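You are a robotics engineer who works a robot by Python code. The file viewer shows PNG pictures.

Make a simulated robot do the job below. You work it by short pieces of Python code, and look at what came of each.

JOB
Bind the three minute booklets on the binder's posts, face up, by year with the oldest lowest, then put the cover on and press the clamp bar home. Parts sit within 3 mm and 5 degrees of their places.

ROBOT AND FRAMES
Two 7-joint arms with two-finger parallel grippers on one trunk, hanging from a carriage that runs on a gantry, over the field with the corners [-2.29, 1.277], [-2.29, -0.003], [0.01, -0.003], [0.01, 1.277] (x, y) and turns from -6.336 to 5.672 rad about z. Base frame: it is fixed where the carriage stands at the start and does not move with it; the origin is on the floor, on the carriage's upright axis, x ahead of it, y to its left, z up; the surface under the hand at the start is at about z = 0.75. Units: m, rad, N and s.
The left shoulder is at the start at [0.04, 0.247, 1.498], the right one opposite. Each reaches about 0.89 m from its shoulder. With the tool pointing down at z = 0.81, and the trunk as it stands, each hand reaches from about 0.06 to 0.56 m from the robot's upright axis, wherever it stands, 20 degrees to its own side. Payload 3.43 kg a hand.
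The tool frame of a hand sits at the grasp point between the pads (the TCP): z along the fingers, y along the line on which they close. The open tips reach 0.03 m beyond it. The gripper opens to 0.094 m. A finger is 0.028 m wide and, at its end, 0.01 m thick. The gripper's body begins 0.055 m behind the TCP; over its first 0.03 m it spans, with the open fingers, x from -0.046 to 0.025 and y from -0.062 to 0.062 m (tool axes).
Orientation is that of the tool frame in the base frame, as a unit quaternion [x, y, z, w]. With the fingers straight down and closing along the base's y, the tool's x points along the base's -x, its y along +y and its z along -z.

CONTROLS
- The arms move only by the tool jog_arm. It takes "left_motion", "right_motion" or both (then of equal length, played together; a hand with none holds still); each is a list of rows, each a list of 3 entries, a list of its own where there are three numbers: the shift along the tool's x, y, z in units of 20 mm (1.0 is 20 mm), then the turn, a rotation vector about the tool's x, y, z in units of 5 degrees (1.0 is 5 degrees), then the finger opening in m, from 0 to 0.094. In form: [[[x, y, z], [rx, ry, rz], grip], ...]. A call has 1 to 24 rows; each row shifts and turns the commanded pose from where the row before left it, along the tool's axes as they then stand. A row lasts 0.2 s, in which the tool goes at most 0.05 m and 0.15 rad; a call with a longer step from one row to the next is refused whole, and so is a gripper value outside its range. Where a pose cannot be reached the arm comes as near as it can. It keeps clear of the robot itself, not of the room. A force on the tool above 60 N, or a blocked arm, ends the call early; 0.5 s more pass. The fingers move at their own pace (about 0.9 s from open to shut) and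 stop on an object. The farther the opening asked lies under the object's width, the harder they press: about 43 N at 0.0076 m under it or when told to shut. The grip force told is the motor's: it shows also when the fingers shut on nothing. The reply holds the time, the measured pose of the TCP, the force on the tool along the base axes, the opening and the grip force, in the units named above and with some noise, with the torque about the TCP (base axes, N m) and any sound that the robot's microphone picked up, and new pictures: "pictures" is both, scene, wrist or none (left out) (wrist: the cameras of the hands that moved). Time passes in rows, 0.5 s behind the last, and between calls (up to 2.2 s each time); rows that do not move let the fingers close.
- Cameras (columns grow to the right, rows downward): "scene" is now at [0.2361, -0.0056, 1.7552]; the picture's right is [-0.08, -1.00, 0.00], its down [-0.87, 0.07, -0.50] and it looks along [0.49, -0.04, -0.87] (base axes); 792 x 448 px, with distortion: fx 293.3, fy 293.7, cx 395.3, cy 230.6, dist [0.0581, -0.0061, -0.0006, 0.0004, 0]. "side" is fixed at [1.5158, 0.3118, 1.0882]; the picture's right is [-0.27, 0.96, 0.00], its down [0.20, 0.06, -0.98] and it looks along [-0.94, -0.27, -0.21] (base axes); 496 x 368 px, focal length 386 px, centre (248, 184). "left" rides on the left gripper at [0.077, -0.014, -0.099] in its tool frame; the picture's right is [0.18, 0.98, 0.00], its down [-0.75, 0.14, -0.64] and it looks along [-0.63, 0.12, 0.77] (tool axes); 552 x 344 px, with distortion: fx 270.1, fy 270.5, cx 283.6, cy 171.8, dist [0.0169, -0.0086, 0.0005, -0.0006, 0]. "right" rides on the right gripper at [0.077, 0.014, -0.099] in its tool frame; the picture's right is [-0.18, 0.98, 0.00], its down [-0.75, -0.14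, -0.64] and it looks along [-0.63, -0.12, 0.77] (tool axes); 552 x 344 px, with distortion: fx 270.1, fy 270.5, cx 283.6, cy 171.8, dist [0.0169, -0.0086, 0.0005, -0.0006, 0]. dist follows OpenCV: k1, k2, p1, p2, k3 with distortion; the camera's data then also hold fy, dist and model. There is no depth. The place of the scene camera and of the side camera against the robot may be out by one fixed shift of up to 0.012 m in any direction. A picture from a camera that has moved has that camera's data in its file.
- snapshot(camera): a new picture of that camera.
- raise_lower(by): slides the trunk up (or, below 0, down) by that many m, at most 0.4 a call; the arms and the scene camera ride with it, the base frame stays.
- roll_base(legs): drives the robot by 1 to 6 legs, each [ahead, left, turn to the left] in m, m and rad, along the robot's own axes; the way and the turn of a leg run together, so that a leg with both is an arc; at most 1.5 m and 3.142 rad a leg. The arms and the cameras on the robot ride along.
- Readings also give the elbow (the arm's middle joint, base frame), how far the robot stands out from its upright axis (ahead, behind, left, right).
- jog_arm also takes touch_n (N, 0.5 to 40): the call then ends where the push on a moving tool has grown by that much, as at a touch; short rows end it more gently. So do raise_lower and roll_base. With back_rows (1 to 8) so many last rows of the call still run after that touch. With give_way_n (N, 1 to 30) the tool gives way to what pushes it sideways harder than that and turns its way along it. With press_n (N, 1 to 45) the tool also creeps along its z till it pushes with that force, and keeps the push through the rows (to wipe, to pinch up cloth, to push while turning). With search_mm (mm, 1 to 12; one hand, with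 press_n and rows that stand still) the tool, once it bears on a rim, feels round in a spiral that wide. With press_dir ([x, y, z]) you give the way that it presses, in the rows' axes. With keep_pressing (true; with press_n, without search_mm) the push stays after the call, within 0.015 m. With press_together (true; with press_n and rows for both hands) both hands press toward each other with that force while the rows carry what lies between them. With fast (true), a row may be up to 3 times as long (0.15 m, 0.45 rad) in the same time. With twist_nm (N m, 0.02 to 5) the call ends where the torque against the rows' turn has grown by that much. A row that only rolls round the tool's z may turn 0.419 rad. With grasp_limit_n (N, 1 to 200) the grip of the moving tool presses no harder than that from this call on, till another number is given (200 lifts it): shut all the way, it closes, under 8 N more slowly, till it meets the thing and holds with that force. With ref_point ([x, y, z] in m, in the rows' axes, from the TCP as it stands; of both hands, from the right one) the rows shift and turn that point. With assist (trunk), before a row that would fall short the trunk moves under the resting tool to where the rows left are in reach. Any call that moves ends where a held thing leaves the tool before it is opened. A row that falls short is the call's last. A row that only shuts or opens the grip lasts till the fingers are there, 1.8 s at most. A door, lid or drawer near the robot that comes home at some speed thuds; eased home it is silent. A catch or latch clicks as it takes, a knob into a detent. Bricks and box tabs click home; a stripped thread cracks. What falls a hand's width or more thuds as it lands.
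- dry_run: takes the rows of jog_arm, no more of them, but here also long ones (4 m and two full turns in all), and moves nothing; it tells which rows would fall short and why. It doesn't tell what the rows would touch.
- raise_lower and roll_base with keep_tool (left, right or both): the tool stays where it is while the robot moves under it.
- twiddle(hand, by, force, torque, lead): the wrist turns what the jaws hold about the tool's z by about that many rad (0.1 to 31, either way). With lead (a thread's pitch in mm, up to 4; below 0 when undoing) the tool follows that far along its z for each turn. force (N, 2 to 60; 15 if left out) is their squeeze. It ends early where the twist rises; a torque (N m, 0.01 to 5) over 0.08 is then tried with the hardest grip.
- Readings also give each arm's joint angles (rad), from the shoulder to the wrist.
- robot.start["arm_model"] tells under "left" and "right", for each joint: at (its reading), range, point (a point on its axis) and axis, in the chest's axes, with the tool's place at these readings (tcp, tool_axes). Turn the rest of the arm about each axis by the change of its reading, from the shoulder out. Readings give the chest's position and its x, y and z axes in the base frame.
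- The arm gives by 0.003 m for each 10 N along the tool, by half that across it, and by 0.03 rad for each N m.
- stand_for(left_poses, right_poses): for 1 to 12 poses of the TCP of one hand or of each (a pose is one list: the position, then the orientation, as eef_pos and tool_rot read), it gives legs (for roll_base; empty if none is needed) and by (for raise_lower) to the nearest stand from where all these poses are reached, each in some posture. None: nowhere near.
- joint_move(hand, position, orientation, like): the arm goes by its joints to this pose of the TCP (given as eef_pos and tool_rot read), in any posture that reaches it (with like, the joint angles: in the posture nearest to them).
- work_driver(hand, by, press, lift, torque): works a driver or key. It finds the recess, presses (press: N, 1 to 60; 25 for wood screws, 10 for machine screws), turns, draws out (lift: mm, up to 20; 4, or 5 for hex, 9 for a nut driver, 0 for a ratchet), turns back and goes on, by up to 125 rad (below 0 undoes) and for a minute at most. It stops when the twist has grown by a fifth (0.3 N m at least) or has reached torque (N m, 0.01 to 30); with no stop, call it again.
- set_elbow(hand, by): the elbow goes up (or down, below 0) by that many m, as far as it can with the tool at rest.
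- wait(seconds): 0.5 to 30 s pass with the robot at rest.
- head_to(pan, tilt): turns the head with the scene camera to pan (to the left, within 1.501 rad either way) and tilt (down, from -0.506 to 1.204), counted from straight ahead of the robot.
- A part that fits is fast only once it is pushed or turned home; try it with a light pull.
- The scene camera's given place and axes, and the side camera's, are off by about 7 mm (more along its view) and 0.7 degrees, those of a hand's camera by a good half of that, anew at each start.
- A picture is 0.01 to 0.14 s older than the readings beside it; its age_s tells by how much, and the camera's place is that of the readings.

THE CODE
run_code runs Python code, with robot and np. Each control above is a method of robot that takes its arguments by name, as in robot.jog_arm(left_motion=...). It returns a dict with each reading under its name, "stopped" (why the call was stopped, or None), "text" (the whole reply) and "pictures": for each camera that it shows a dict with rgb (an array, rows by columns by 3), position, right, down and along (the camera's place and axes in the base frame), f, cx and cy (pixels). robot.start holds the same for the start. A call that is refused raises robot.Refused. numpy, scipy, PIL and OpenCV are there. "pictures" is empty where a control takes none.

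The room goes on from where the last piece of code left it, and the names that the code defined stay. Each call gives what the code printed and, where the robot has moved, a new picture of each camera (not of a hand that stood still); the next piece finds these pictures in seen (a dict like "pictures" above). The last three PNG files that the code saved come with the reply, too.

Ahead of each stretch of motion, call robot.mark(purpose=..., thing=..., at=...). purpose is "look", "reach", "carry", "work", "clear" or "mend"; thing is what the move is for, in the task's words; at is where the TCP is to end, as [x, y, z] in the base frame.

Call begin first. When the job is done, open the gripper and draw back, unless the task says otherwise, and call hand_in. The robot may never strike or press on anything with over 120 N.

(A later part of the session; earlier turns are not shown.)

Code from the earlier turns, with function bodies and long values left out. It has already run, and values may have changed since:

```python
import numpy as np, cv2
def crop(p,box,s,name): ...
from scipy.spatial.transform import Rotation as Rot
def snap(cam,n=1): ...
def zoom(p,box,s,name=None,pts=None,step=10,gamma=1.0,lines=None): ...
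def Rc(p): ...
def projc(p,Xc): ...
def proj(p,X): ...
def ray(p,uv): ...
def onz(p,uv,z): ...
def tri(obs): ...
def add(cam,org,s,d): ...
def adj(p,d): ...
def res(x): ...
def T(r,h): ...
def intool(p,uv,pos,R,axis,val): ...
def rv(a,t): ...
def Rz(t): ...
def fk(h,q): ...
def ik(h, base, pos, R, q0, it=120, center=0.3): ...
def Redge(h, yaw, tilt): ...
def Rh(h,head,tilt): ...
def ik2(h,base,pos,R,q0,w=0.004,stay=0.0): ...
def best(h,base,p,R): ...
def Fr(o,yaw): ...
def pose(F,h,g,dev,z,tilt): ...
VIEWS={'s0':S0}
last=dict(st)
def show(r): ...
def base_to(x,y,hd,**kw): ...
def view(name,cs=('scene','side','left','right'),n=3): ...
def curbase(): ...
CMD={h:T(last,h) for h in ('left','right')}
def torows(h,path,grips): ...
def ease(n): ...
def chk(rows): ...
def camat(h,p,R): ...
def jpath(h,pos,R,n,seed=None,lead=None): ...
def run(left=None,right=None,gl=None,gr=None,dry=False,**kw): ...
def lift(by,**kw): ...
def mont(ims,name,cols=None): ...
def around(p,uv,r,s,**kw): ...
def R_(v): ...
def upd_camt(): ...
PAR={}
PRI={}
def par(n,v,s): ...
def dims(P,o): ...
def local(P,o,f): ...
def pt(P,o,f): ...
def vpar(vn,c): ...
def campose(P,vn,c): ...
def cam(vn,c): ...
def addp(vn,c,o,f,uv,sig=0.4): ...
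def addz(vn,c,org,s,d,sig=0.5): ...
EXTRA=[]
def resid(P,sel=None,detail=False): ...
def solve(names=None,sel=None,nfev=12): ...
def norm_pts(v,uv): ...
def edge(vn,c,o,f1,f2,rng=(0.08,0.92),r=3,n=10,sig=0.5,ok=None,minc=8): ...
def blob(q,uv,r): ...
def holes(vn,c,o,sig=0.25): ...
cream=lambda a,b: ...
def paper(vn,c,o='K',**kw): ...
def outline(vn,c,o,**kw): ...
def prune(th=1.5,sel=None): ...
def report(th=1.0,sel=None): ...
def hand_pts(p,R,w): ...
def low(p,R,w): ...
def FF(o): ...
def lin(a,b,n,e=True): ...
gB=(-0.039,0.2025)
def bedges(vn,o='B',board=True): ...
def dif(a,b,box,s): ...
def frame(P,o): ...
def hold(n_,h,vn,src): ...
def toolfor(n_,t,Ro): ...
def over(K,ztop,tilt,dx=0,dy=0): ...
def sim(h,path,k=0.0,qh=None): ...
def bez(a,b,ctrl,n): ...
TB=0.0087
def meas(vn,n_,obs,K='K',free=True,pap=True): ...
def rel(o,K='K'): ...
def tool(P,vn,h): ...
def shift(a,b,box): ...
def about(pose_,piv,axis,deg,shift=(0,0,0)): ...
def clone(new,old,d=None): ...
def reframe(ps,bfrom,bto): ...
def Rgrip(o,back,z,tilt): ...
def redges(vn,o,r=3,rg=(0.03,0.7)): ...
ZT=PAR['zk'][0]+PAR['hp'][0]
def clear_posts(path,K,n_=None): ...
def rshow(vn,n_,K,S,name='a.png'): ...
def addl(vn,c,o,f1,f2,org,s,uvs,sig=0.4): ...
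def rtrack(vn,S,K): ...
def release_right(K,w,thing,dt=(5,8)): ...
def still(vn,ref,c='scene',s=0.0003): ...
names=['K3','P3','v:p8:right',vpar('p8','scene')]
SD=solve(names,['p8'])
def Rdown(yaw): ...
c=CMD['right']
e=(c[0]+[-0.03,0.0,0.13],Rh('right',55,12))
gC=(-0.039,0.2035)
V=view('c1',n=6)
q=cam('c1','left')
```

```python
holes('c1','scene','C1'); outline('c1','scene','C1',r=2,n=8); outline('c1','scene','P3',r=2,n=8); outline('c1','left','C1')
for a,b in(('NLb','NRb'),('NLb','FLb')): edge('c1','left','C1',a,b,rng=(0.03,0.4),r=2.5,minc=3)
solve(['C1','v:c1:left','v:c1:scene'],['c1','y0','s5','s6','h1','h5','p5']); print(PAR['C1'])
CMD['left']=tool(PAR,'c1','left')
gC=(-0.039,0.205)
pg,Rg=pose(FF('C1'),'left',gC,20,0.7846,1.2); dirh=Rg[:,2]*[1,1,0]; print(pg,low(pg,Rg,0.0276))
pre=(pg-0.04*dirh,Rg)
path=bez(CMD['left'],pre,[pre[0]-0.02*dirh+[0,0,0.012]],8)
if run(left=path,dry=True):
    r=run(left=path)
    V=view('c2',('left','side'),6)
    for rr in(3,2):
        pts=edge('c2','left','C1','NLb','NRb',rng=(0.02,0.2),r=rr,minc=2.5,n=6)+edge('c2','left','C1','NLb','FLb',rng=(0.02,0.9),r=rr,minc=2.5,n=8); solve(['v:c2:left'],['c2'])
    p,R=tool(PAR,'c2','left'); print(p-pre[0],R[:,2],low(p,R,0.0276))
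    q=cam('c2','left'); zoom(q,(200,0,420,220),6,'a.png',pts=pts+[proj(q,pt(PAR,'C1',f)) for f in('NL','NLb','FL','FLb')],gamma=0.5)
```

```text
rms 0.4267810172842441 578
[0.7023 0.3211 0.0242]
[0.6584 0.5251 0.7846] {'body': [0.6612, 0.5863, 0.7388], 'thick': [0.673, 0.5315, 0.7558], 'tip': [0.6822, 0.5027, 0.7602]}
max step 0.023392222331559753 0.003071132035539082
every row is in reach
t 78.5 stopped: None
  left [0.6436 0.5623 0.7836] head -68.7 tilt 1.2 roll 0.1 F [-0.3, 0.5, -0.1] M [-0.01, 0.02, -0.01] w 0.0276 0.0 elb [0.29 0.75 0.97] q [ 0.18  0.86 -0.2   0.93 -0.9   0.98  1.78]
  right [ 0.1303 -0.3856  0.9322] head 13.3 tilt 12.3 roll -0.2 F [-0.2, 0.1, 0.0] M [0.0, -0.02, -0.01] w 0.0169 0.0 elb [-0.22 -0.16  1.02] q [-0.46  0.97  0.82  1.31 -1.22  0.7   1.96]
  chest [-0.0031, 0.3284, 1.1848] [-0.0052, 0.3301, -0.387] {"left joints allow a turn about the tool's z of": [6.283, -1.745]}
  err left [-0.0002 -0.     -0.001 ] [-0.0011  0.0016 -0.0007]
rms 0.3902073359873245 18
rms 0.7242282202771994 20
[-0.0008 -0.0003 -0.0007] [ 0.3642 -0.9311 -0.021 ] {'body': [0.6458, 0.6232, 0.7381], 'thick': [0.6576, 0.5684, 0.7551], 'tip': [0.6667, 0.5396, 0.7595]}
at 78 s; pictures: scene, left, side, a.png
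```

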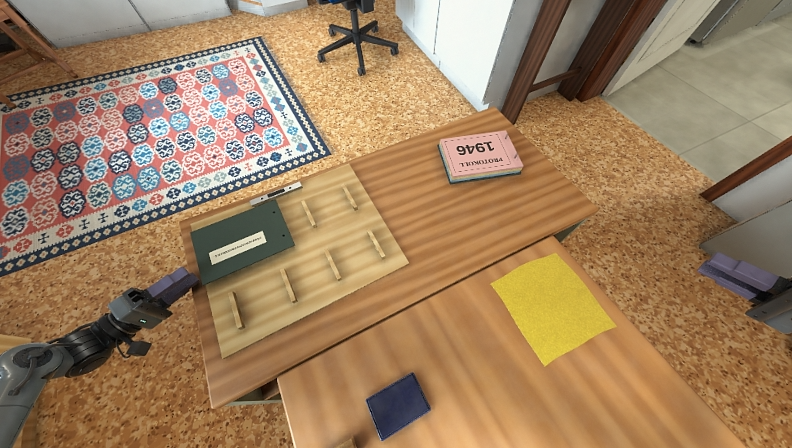

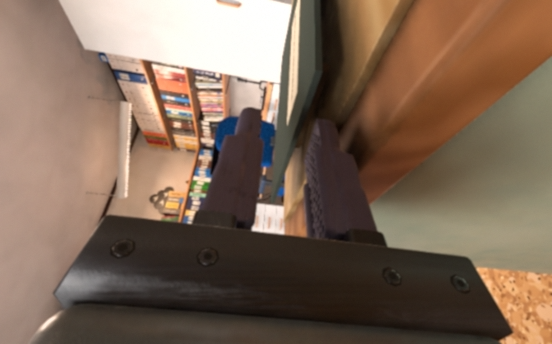

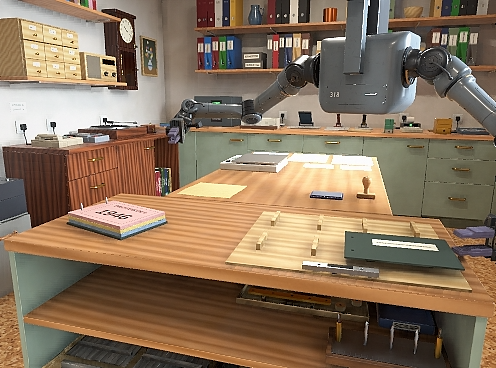

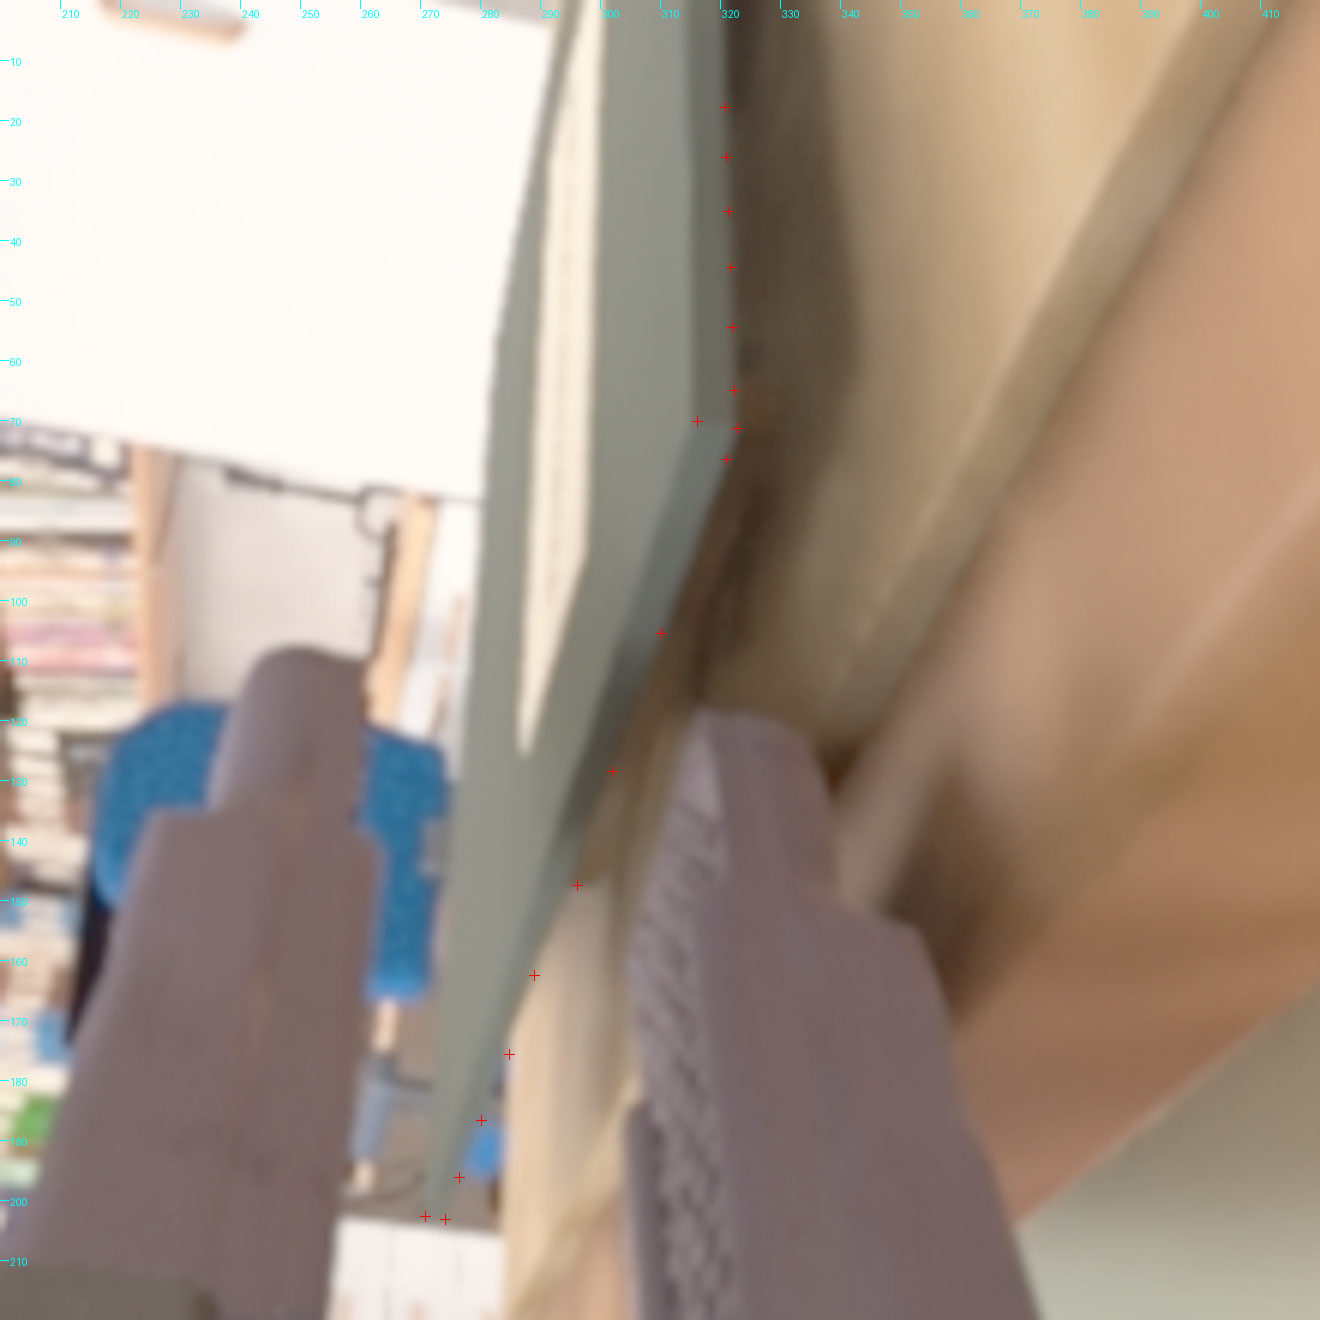

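```python
CMD['left']=(p,R)
r=run(left=lin((p,R),(pg-0.002*dirh+[0,0,0.0003],R),5),touch_n=3)
V=view('c3',('left',),4)
if r['stopped'] is None:
    r=run(left=[CMD['left']],gl=0.0)
    if 0.001<r['left_width']<0.005:
        robot.mark(purpose='carry',thing='the cover',at=pose(FF('K3'),'left',gC,20,0.803,2)[0].tolist())
        c=CMD['left']; r=run(left=lin(c,(c[0]+[0,0,0.068],Rh('left',-68.6,0)),5))
        V=view('c4',('left','scene','side'),6)
        zoom(V['left'],(220,0,400,200),6,'a.png',gamma=0.6); zoom(V['scene'],(140,170,320,310),7,'b.png')
```

```text
t 80.5 stopped: None
  left [0.6577 0.5261 0.7849] head -68.7 tilt 1.2 roll 0.1 F [-0.1, 0.9, -0.4] M [-0.01, -0.01, -0.01] w 0.0276 0.4 elb [0.3  0.73 0.96] q [ 0.24  0.81 -0.22  0.93 -0.88  0.9   1.79]
  right [ 0.1305 -0.3858  0.9324] head 13.3 tilt 12.3 roll -0.2 F [0.1, 0.5, -0.4] M [0.02, -0.01, -0.01] w 0.0169 0.1 elb [-0.22 -0.16  1.02] q [-0.46  0.97  0.82  1.31 -1.22  0.7   1.96]
  chest [-0.0028, 0.3282, 1.1848] [-0.0052, 0.33, -0.387] {"left joints allow a turn about the tool's z of": [6.283, -1.745]}
  err left [ 0.0001 -0.0009  0.    ] [-0.0008  0.0006 -0.0003]
t 81.4 stopped: None
  left [0.6574 0.5259 0.7851] head -68.7 tilt 1.3 roll 0.1 F [0.0, 0.1, 0.6] M [0.1, 0.04, 0.04] w 0.0031 42.8 elb [0.3  0.73 0.96] q [ 0.24  0.81 -0.21  0.94 -0.88  0.9   1.79]
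  right [ 0.1303 -0.3858  0.9323] head 13.3 tilt 12.3 roll -0.2 F [0.3, -0.1, -0.4] M [0.01, 0.01, -0.01] w 0.0169 0.1 elb [-0.22 -0.16  1.02] q [-0.46  0.97  0.82  1.31 -1.22  0.7   1.96]
  chest [-0.003, 0.3283, 1.1848] [-0.0052, 0.33, -0.387] {'left_mean force': [-0.26, 0.16, -0.14], 'right_mean force': [-0.08, 0.14, -0.19], "left joints allow a turn about the tool's z of": [6.283, -1.745]}
  err left [-0.0002 -0.0011  0.0002] [ 0.002   0.0011 -0.0003]
t 82.7 stopped: None
  left [0.6587 0.5272 0.8534] head -68.6 tilt 0.2 roll -0.1 F [-0.8, -0.2, -1.2] M [0.13, 0.03, -0.01] w 0.0031 43.5 elb [0.27 0.75 0.96] q [ 0.11  0.82  0.04  1.19 -0.92  0.76  1.91]
  right [ 0.1304 -0.3857  0.9323] head 13.3 tilt 12.3 roll -0.2 F [-0.1, -0.4, 0.4] M [0.01, -0.01, 0.0] w 0.0169 0.1 elb [-0.22 -0.16  1.02] q [-0.46  0.97  0.82  1.31 -1.22  0.7   1.96]
  chest [-0.0029, 0.3283, 1.1848] [-0.0052, 0.3301, -0.387] {"left joints allow a turn about the tool's z of": [6.283, -1.396]}
  err left [0.0011 0.0002 0.0005] [ 0.0044 -0.0006  0.0008]
at 83 s; pictures: scene, left, side, a.png, b.png
```

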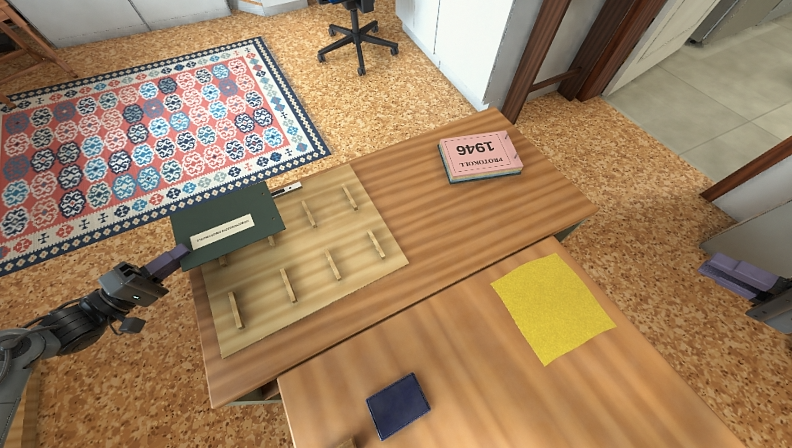

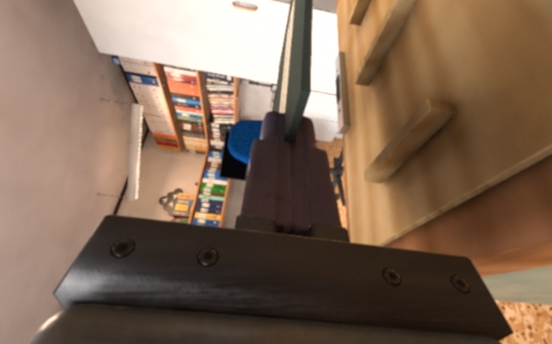

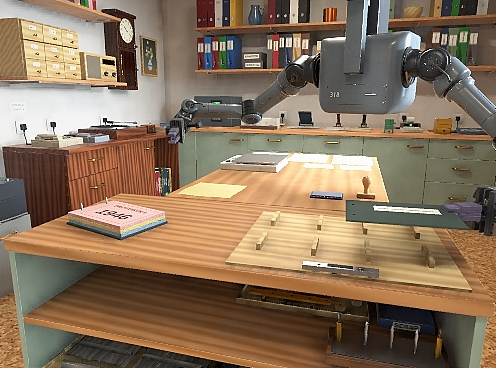

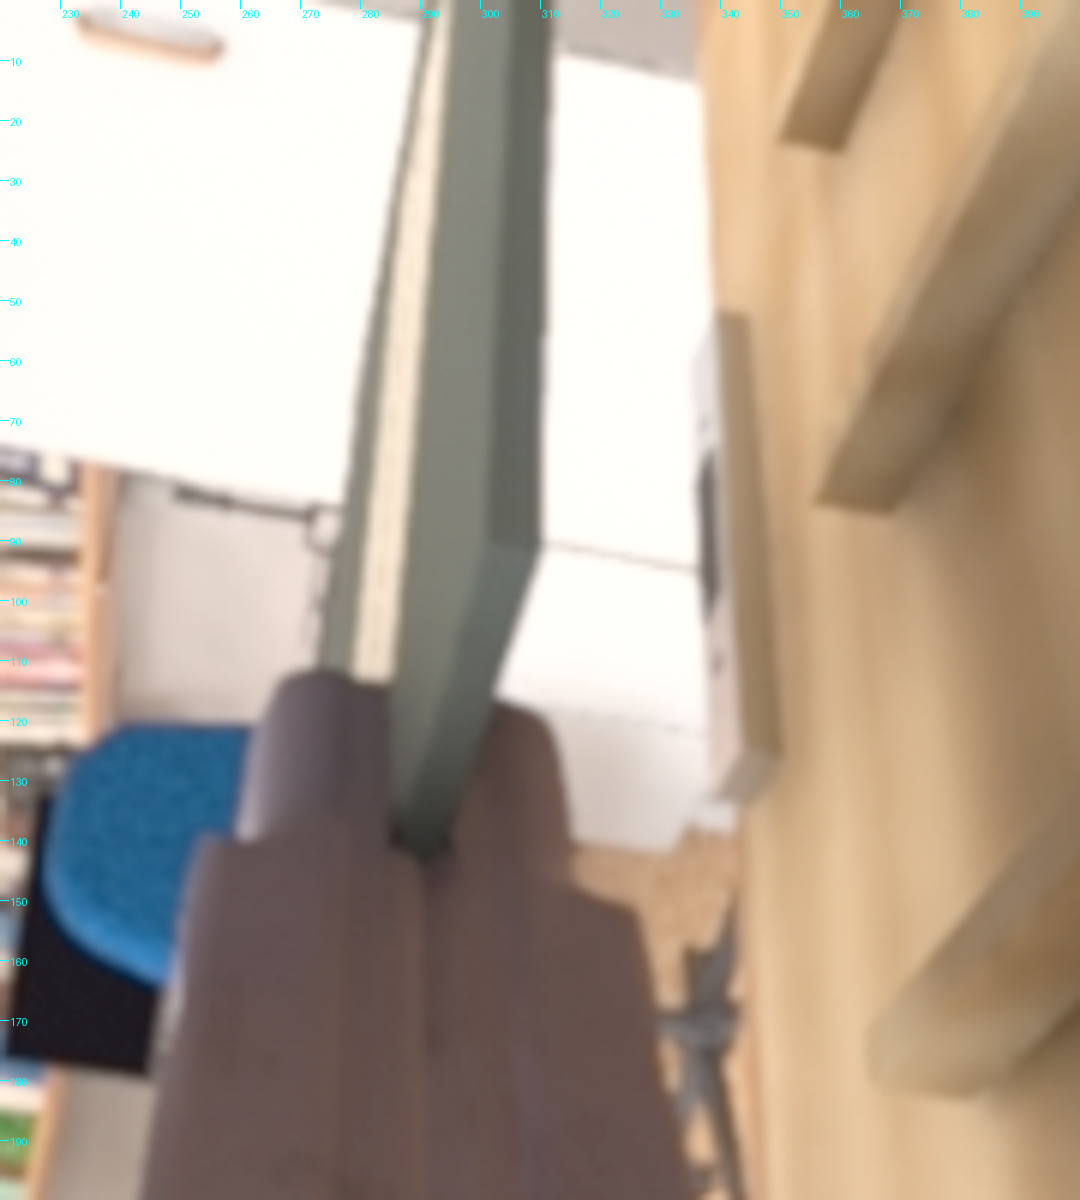

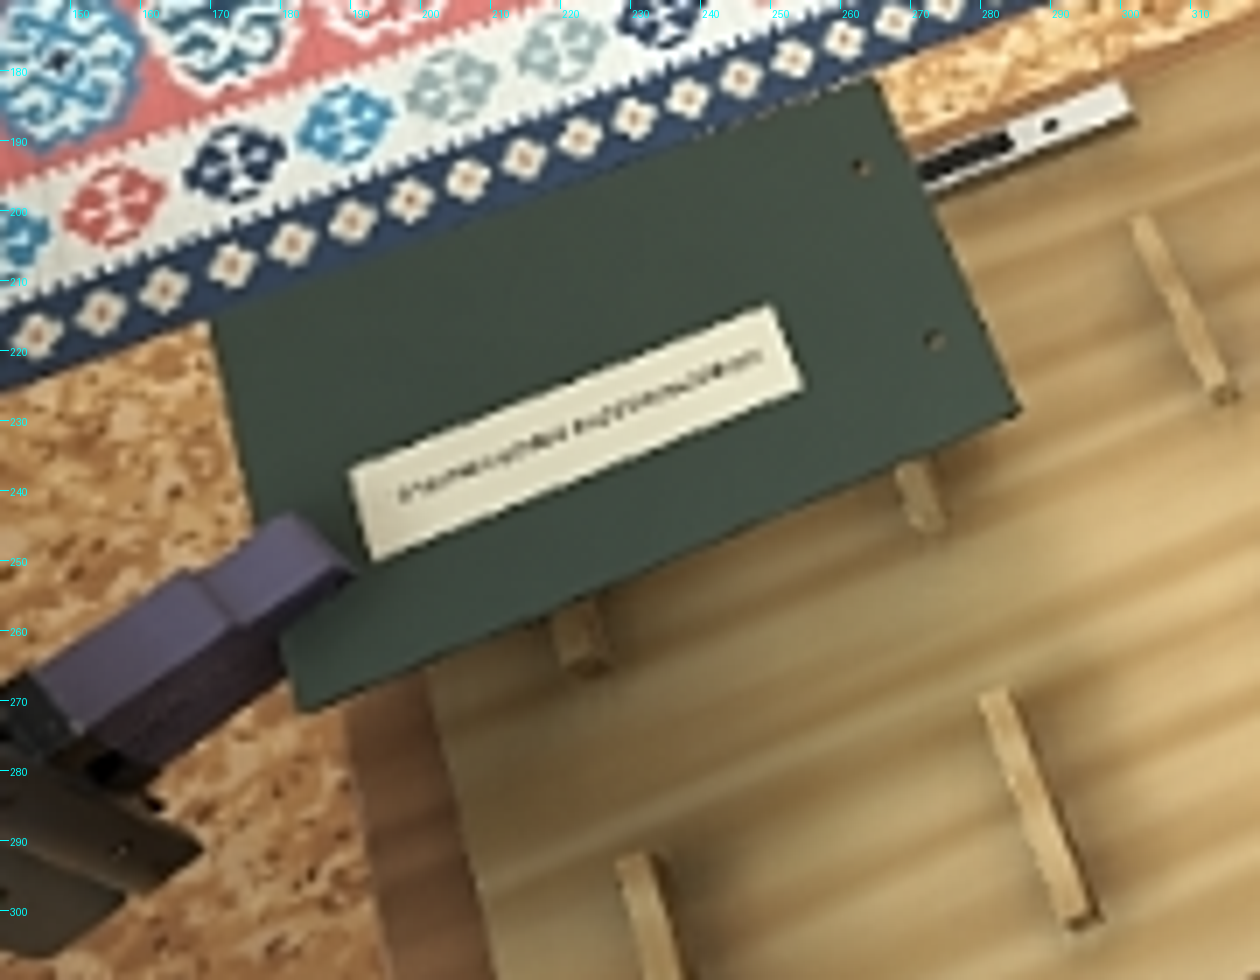

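```python
def base_via(pts,**kw):
    c=np.array(last['chest position'][:2]); h0=last['robot x, y, heading'][2]; legs=[]
    for x,y,hd in pts:
        th=np.radians(hd)-h0; d=(Rz(-h0)@np.array([x-c[0],y-c[1],0]))[:2]
        if abs(th)>1e-3: d=np.linalg.solve(np.array([[np.sin(th),-(1-np.cos(th))],[1-np.cos(th),np.sin(th)]])/th,d)
        legs.append([float(d[0]),float(d[1]),float(th)]); c=np.array([x,y]); h0+=th
    return show(robot.roll_base(legs=legs,**kw))
r=base_via([(-0.002,0.166,-38.3),(0.003,0.005,-54.5)])
V=view('c5',('left','scene','side'),8)
hold('C','left','c3','C1')
addz('c4','left',(220,0),6,{'C@c4.NL':(488,541),'C@c4.NLb':(543,550)},0.4)
addz('c4','scene',(140,170),7,{'C@c4.NR':(1020,407),'C@c4.NL':(300,710),'C@c4.FR':(876,78),'C@c4.FL':(208,321),'C@c4.hF':(861,167),'C@c4.hN':(934,339)},0.4)
solve(['C@','v:c4:left','v:c4:scene'],['c4']); print(PAR['C@'],PRI['C@'][0])
q=cam('c5','scene'); zoom(q,(130,160,330,320),7,'a.png',pts=[proj(q,pt(PAR,o,f)) for o in('C@c5','P3') for f in('NR','NL','FR','FL','hN','hF')])
q=cam('c5','left'); zoom(q,(260,0,520,240),5,'b.png',pts=[proj(q,pt(PAR,o,f)) for o in('C@c5','P3') for f in('NL','FR','FL','NLb')]+[proj(q,pt(PAR,'K3',f)) for f in('tN','tF')],gamma=0.7)
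```

```text
t 85.8 stopped: None
  left [ 0.6668 -0.18    0.8528] head -100.4 tilt 0.1 roll -0.2 F [0.7, -0.1, -1.4] M [0.09, -0.03, -0.01] w 0.0031 43.5 elb [0.46 0.21 0.96] q [ 0.11  0.82  0.04  1.18 -0.92  0.76  1.91]
  right [-0.2652 -0.6749  0.9324] head -18.5 tilt 12.2 roll -0.1 F [0.6, 0.5, -0.2] M [0.01, -0.01, 0.0] w 0.0169 0.1 elb [-0.44 -0.3   1.02] q [-0.46  0.97  0.82  1.31 -1.22  0.7   1.96]
  chest [0.0005, 0.003, 1.1851] [-0.0019, 0.0041, -0.946] {}
rms 0.5132033784266508 34
[ 0.0349 -0.0011  0.2111 -0.0012  0.0014  0.0047] [ 0.0338 -0.0016  0.2077  0.      0.      0.    ]
at 86 s; pictures: scene, right, left, side, a.png, b.png
```

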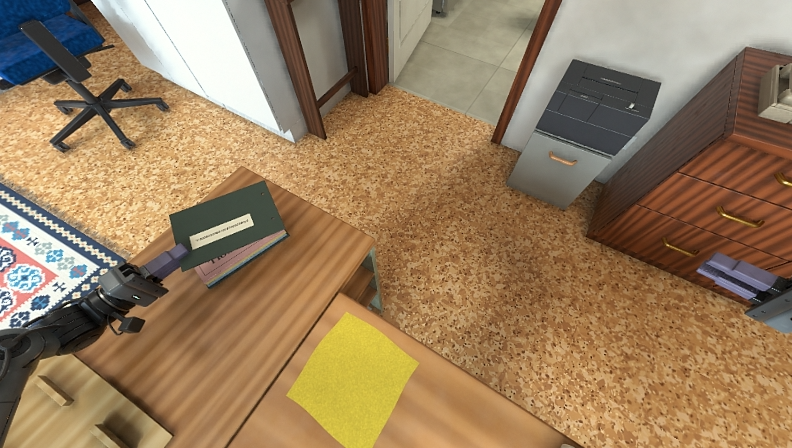

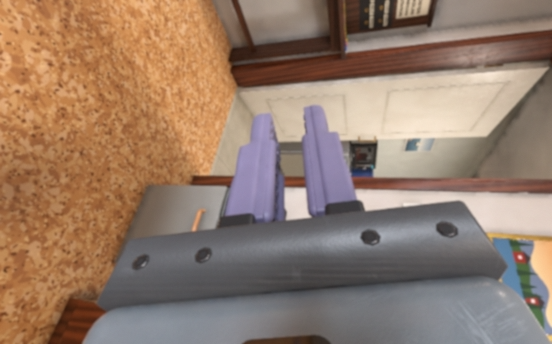

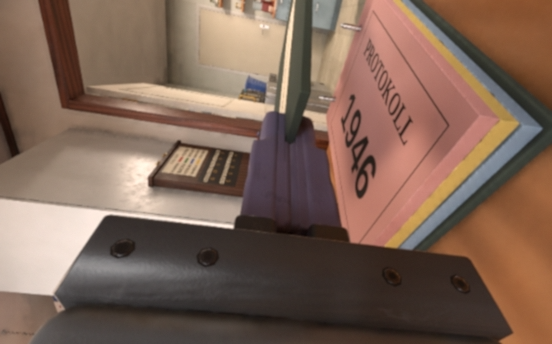

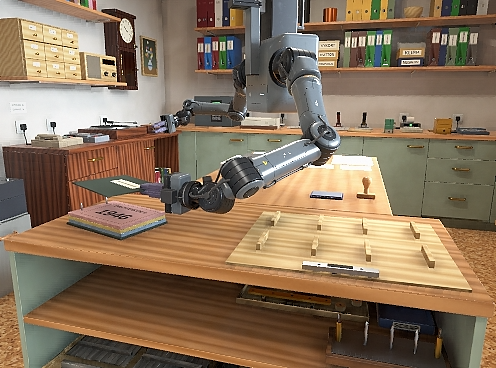

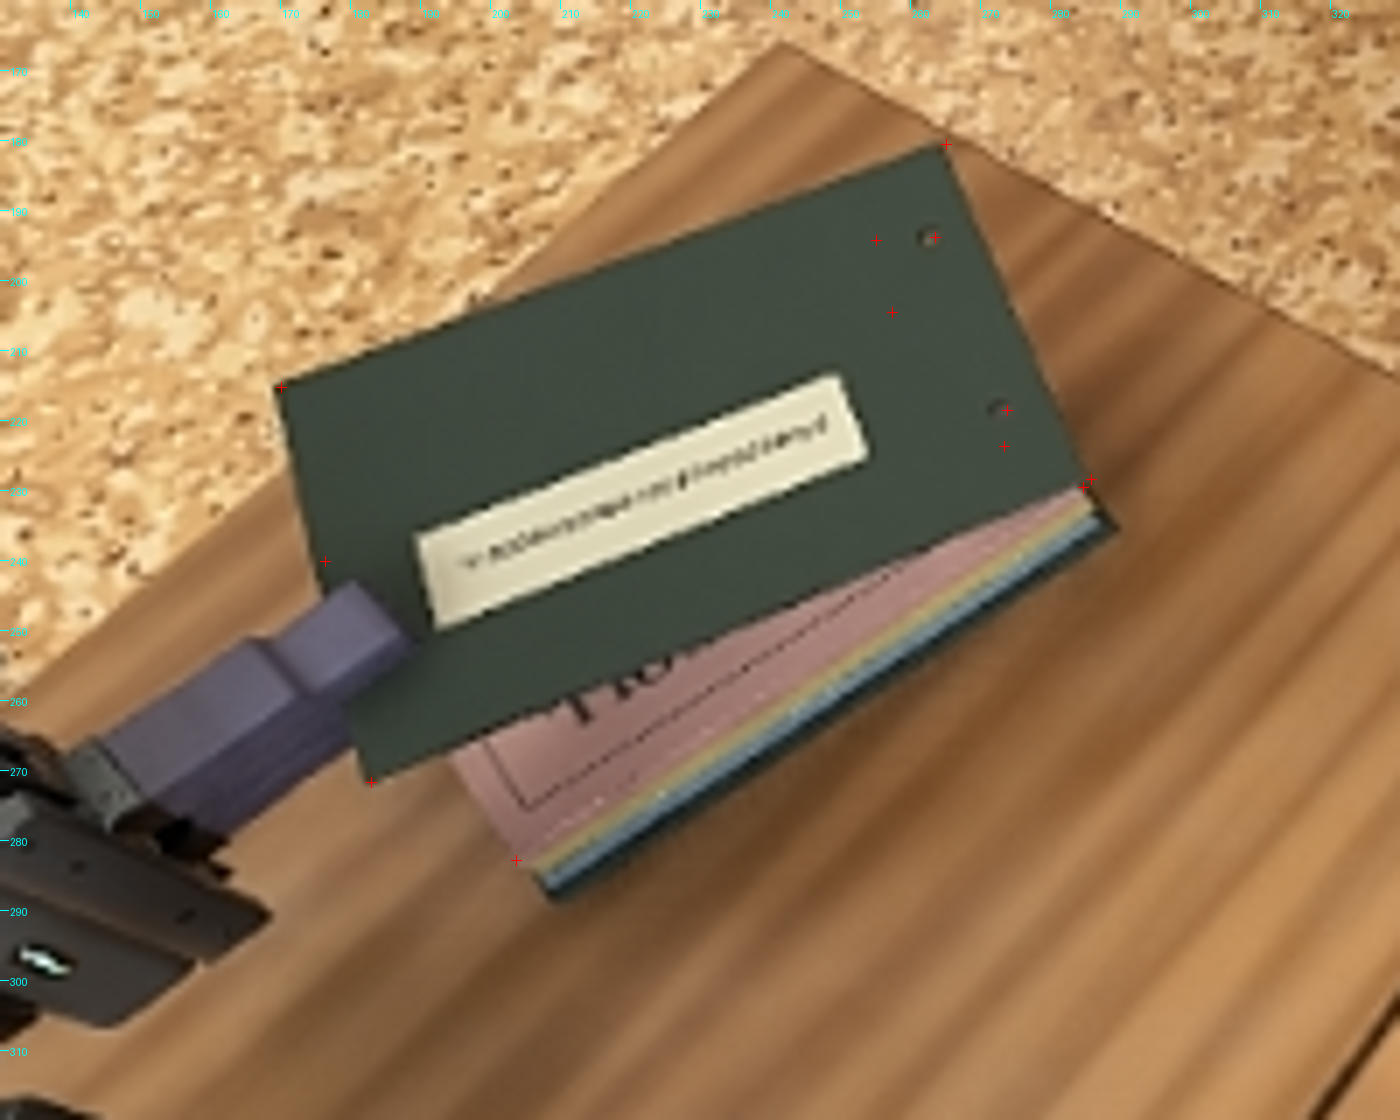

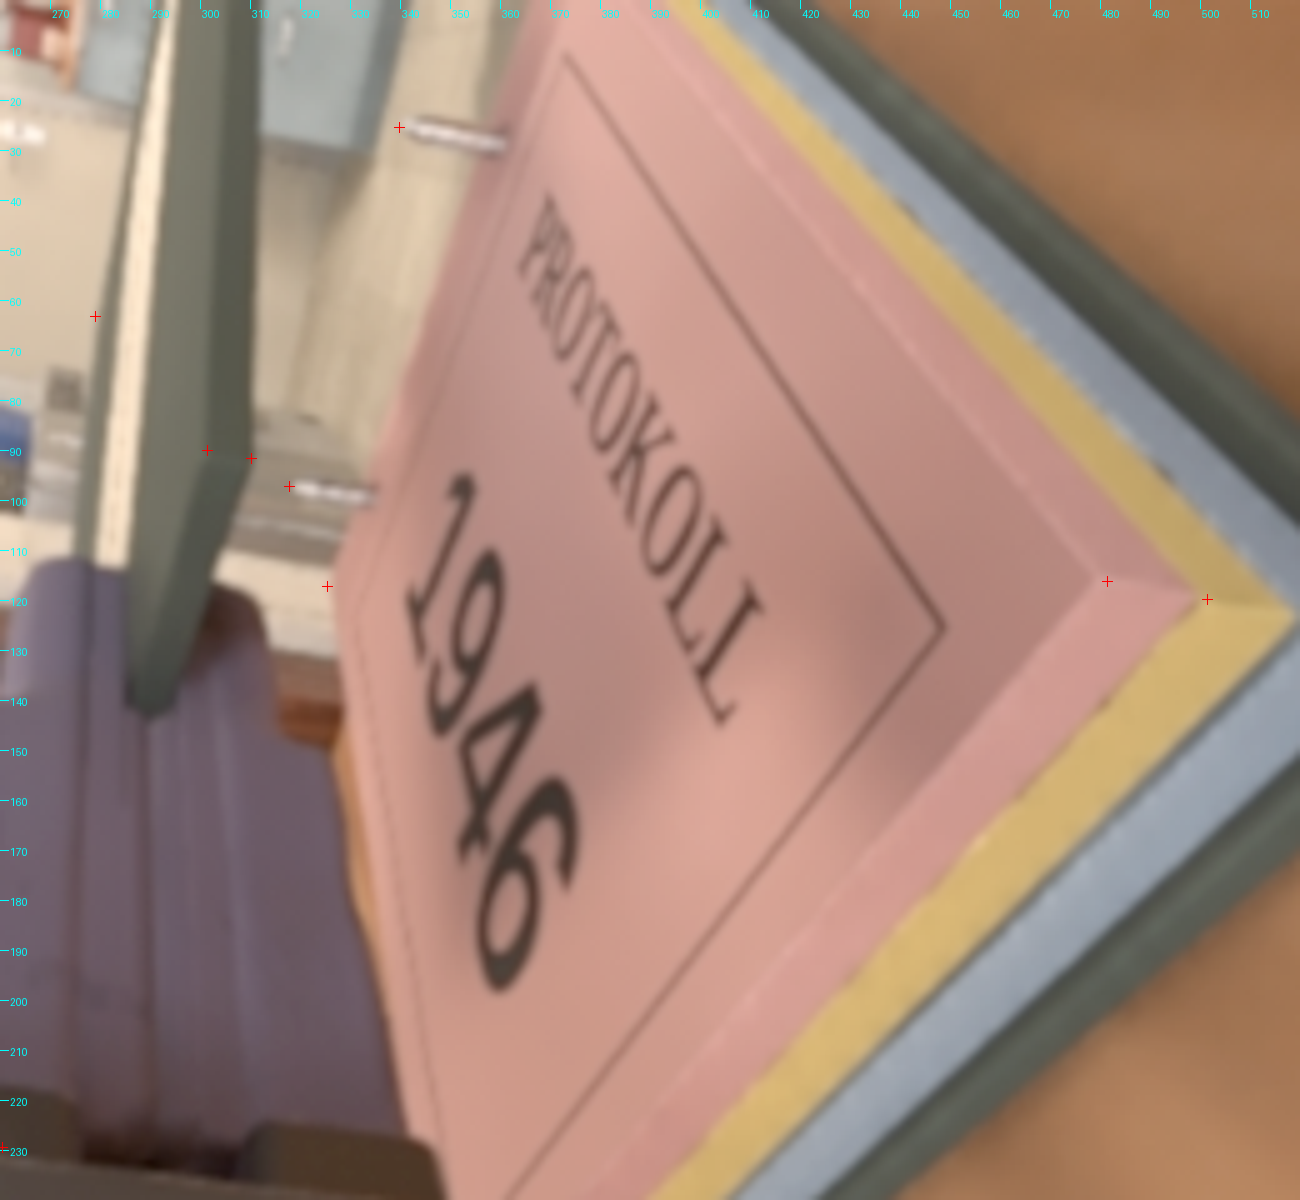

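```python
addz('c5','left',(260,0),5,{'K3.tN':(398,124),'K3.tF':(288,486),'P3.NL':(1100,578),'P3.NLb':(1200,597),'P3.FR':(331,585),'C@c5.NL':(207,451),'C@c5.NLb':(252.5,458)},0.6)
addl('c5','left','K3','hN','tN',(260,0),5,[(440,133),(490,143)]); addl('c5','left','K3','hF','tF',(260,0),5,[(320,490),(360,495)])
outline('c5','scene','C@c5',r=2,n=10); edge('c5','scene','C@c5','NRb','NLb',r=2); edge('c5','scene','K3','NRb','NLb',r=2)
for vn in('c4','c5'):
    for a,b,rg in(('NLb','NRb',(0.02,0.25)),('FL','FR',(0.65,0.95)),('NR','FR',(0.7,0.95))): edge(vn,'left','C@'+vn,a,b,rng=rg,n=6,minc=2.5,r=2)
EXTRA.append((['p8'],lambda P:np.r_[(pt(P,'K3','hN')-pt(P,'P3','hN'))[:2],(pt(P,'K3','hF')-pt(P,'P3','hF'))[:2]]/0.0007))
names=['C@','K3','P3','v:c4:left','v:c4:scene','v:c5:left','v:c5:scene','v:p8:right','v:c1:scene']
SD=solve(names,['c4','c5','p8','c1']); report(0.9,['c4','c5']); print(PAR['C@'],SD['C@'],PAR['K3'],SD['K3'],PAR['P3'])
TC=0.0033
CMD['left']=tool(PAR,'c5','left')
hov=toolfor('C',*over('K3',ZT+0.008+TC,1.5))
r=run(left=bez(CMD['left'],hov,[hov[0]+[0,0,0.025]],5))
V=view('c6',('left','scene','side'),6)
def ctrack(vn):
    still(vn,'c5'); names=[vpar(vn,'left'),vpar(vn,'scene')]
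    for rr in(4,2.5):
        outline(vn,'scene','C@'+vn,r=2,n=10); edge(vn,'scene','C@'+vn,'NRb','NLb',r=1.5)
        pts=edge(vn,'left','P3','NLb','NRb',rng=(0.02,0.25),r=rr,minc=3)+edge(vn,'left','P3','NLb','FLb',rng=(0.02,0.2),r=rr,minc=3); solve(names,[vn])
    report(0.9,[vn]); o=rel('C@'+vn,'K3'); q=cam(vn,'left'); q2=cam(vn,'scene')
    mont([zoom(q,(260,0,460,200),4,pts=pts+[proj(q,pt(PAR,'P3',f)) for f in('NL','NLb')]+[proj(q,pt(PAR,'K3',f)) for f in('tN','tF')],gamma=0.7),zoom(q2,(160,175,300,295),7,pts=[proj(q2,pt(PAR,'C@'+vn,f)) for f in('NR','NL','FR','FL')])],'a.png'); return o
ctrack('c6')
```

```text
rms 0.5337174791689392 262
('c4', 'left') 5 {('C@c4', 'FL', 'FR'): [-1.5, -1.4, -0.8, 0.0, 0.3, 0.3]}
('c4', 'scene') 6 {}
('c5', 'left') 12 {}
('c5', 'scene') 3 {('C@c5', 'NRb', 'NLb'): [-0.1, 0.1, -0.3, 0.1, -0.1, -0.1, -2.1, 0.0, 0.2, 0.1]}
[ 0.0339 -0.0006  0.2107  0.0028 -0.0012  0.0104] [0.0008 0.0002 0.0014 0.0018 0.0026 0.0034] [ 0.6404 -0.3792 -0.3013] [0.0004 0.0005 0.0055] [ 0.6401 -0.379   0.7825  0.0003  0.0002 -0.2949]
t 87.3 stopped: None
  left [ 0.666  -0.1686  0.8189] head -87.8 tilt 1.3 roll -0.3 F [-0.8, -0.4, -0.8] M [0.14, 0.01, 0.0] w 0.0031 42.8 elb [0.4  0.23 0.93] q [-0.08  0.66  0.23  1.34 -0.77  0.56  1.93]
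  right [-0.2643 -0.6748  0.9314] head -18.6 tilt 12.1 roll -0.2 F [-0.6, -0.9, -0.2] M [-0.02, 0.01, -0.01] w 0.0169 0.0 elb [-0.44 -0.3   1.02] q [-0.46  0.97  0.82  1.31 -1.22  0.7   1.96]
  chest [-0.0001, 0.0016, 1.1856] [-0.0019, 0.0039, -0.946] {"left joints allow a turn about the tool's z of": [5.934, -1.396]}
  err left [-0.0004 -0.0012  0.0002] [-0.      0.002   0.0011]
rms 0.48006828998199946 74
rms 0.4993484587025458 74
('c6', 'left') 2 {('P3', 'NLb', 'FLb'): [-1.0, 0.9, -0.2, -0.2, 0.4, 0.5, 0.3, -0.1, -0.5, -0.7]}
('c6', 'scene') 4 {}
hole top - tip (mm) [array([-0.2294, -1.7827, 12.5698]), array([-0.2295, -1.6683, 12.5329])] [1.477  0.0274 0.0815]
at 87 s; pictures: scene, left, side, a.png
```

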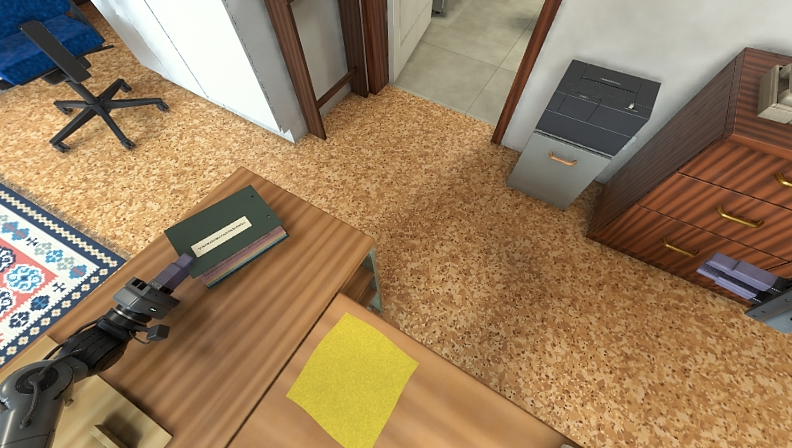

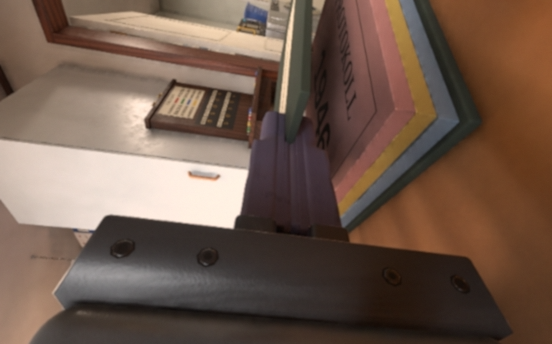

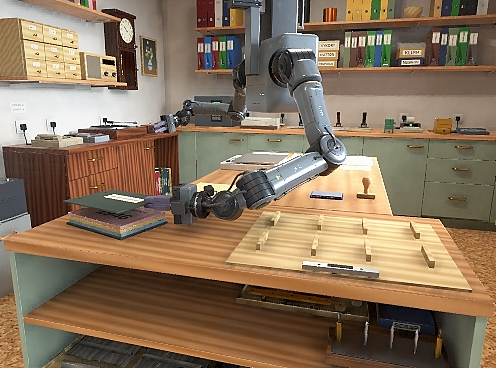

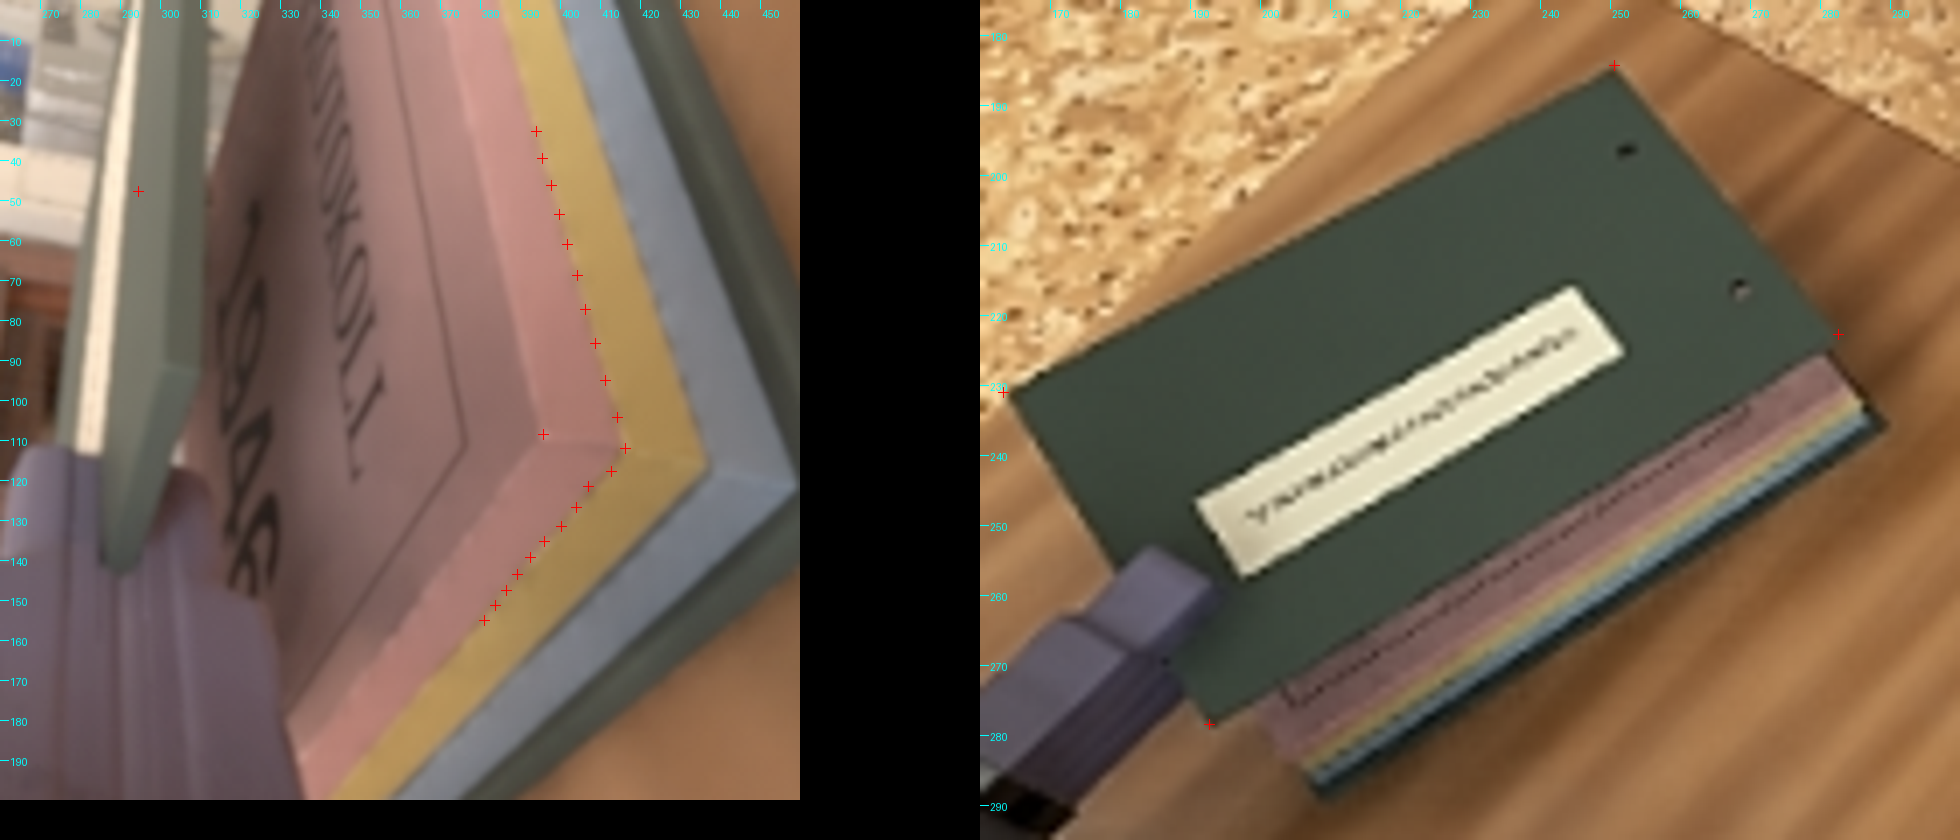

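```python
q=cam('c6','side'); q4=cam('c4','side')
zoom(q,(55,180,185,250),12,'a.png',pts=[proj(q,pt(PAR,'C@c6',f)) for f in('NR','FR','FRb','FL','FLb')]+[proj(q,pt(PAR,o,f)) for o in('P3','K3') for f in('FR','FL','NL')])
zoom(q4,(335,190,485,250),10,'b.png',pts=[proj(q4,pt(PAR,'C@c4',f)) for f in('NR','FR','FRb','FL','FLb','hN','hF')])
q3=cam('c3','left'); zoom(q3,(220,0,400,240),5,'c.png',pts=[proj(q3,pt(PAR,'C1',f)) for f in('NL','NLb','FL','FR')],gamma=0.5)
print(PRI['B@'][0],PAR['B@'],PAR['cv'],PAR['kb'])
```

```text
[ 0.0341 -0.0043  0.202   0.      0.      0.    ] [ 0.0315 -0.003   0.2079  0.0031  0.0014  0.0078] [0.0786 0.0156 0.2014 0.0033] [0.0783 0.0157 0.2    0.005 ]
at 87 s; pictures: a.png, b.png, c.png
```

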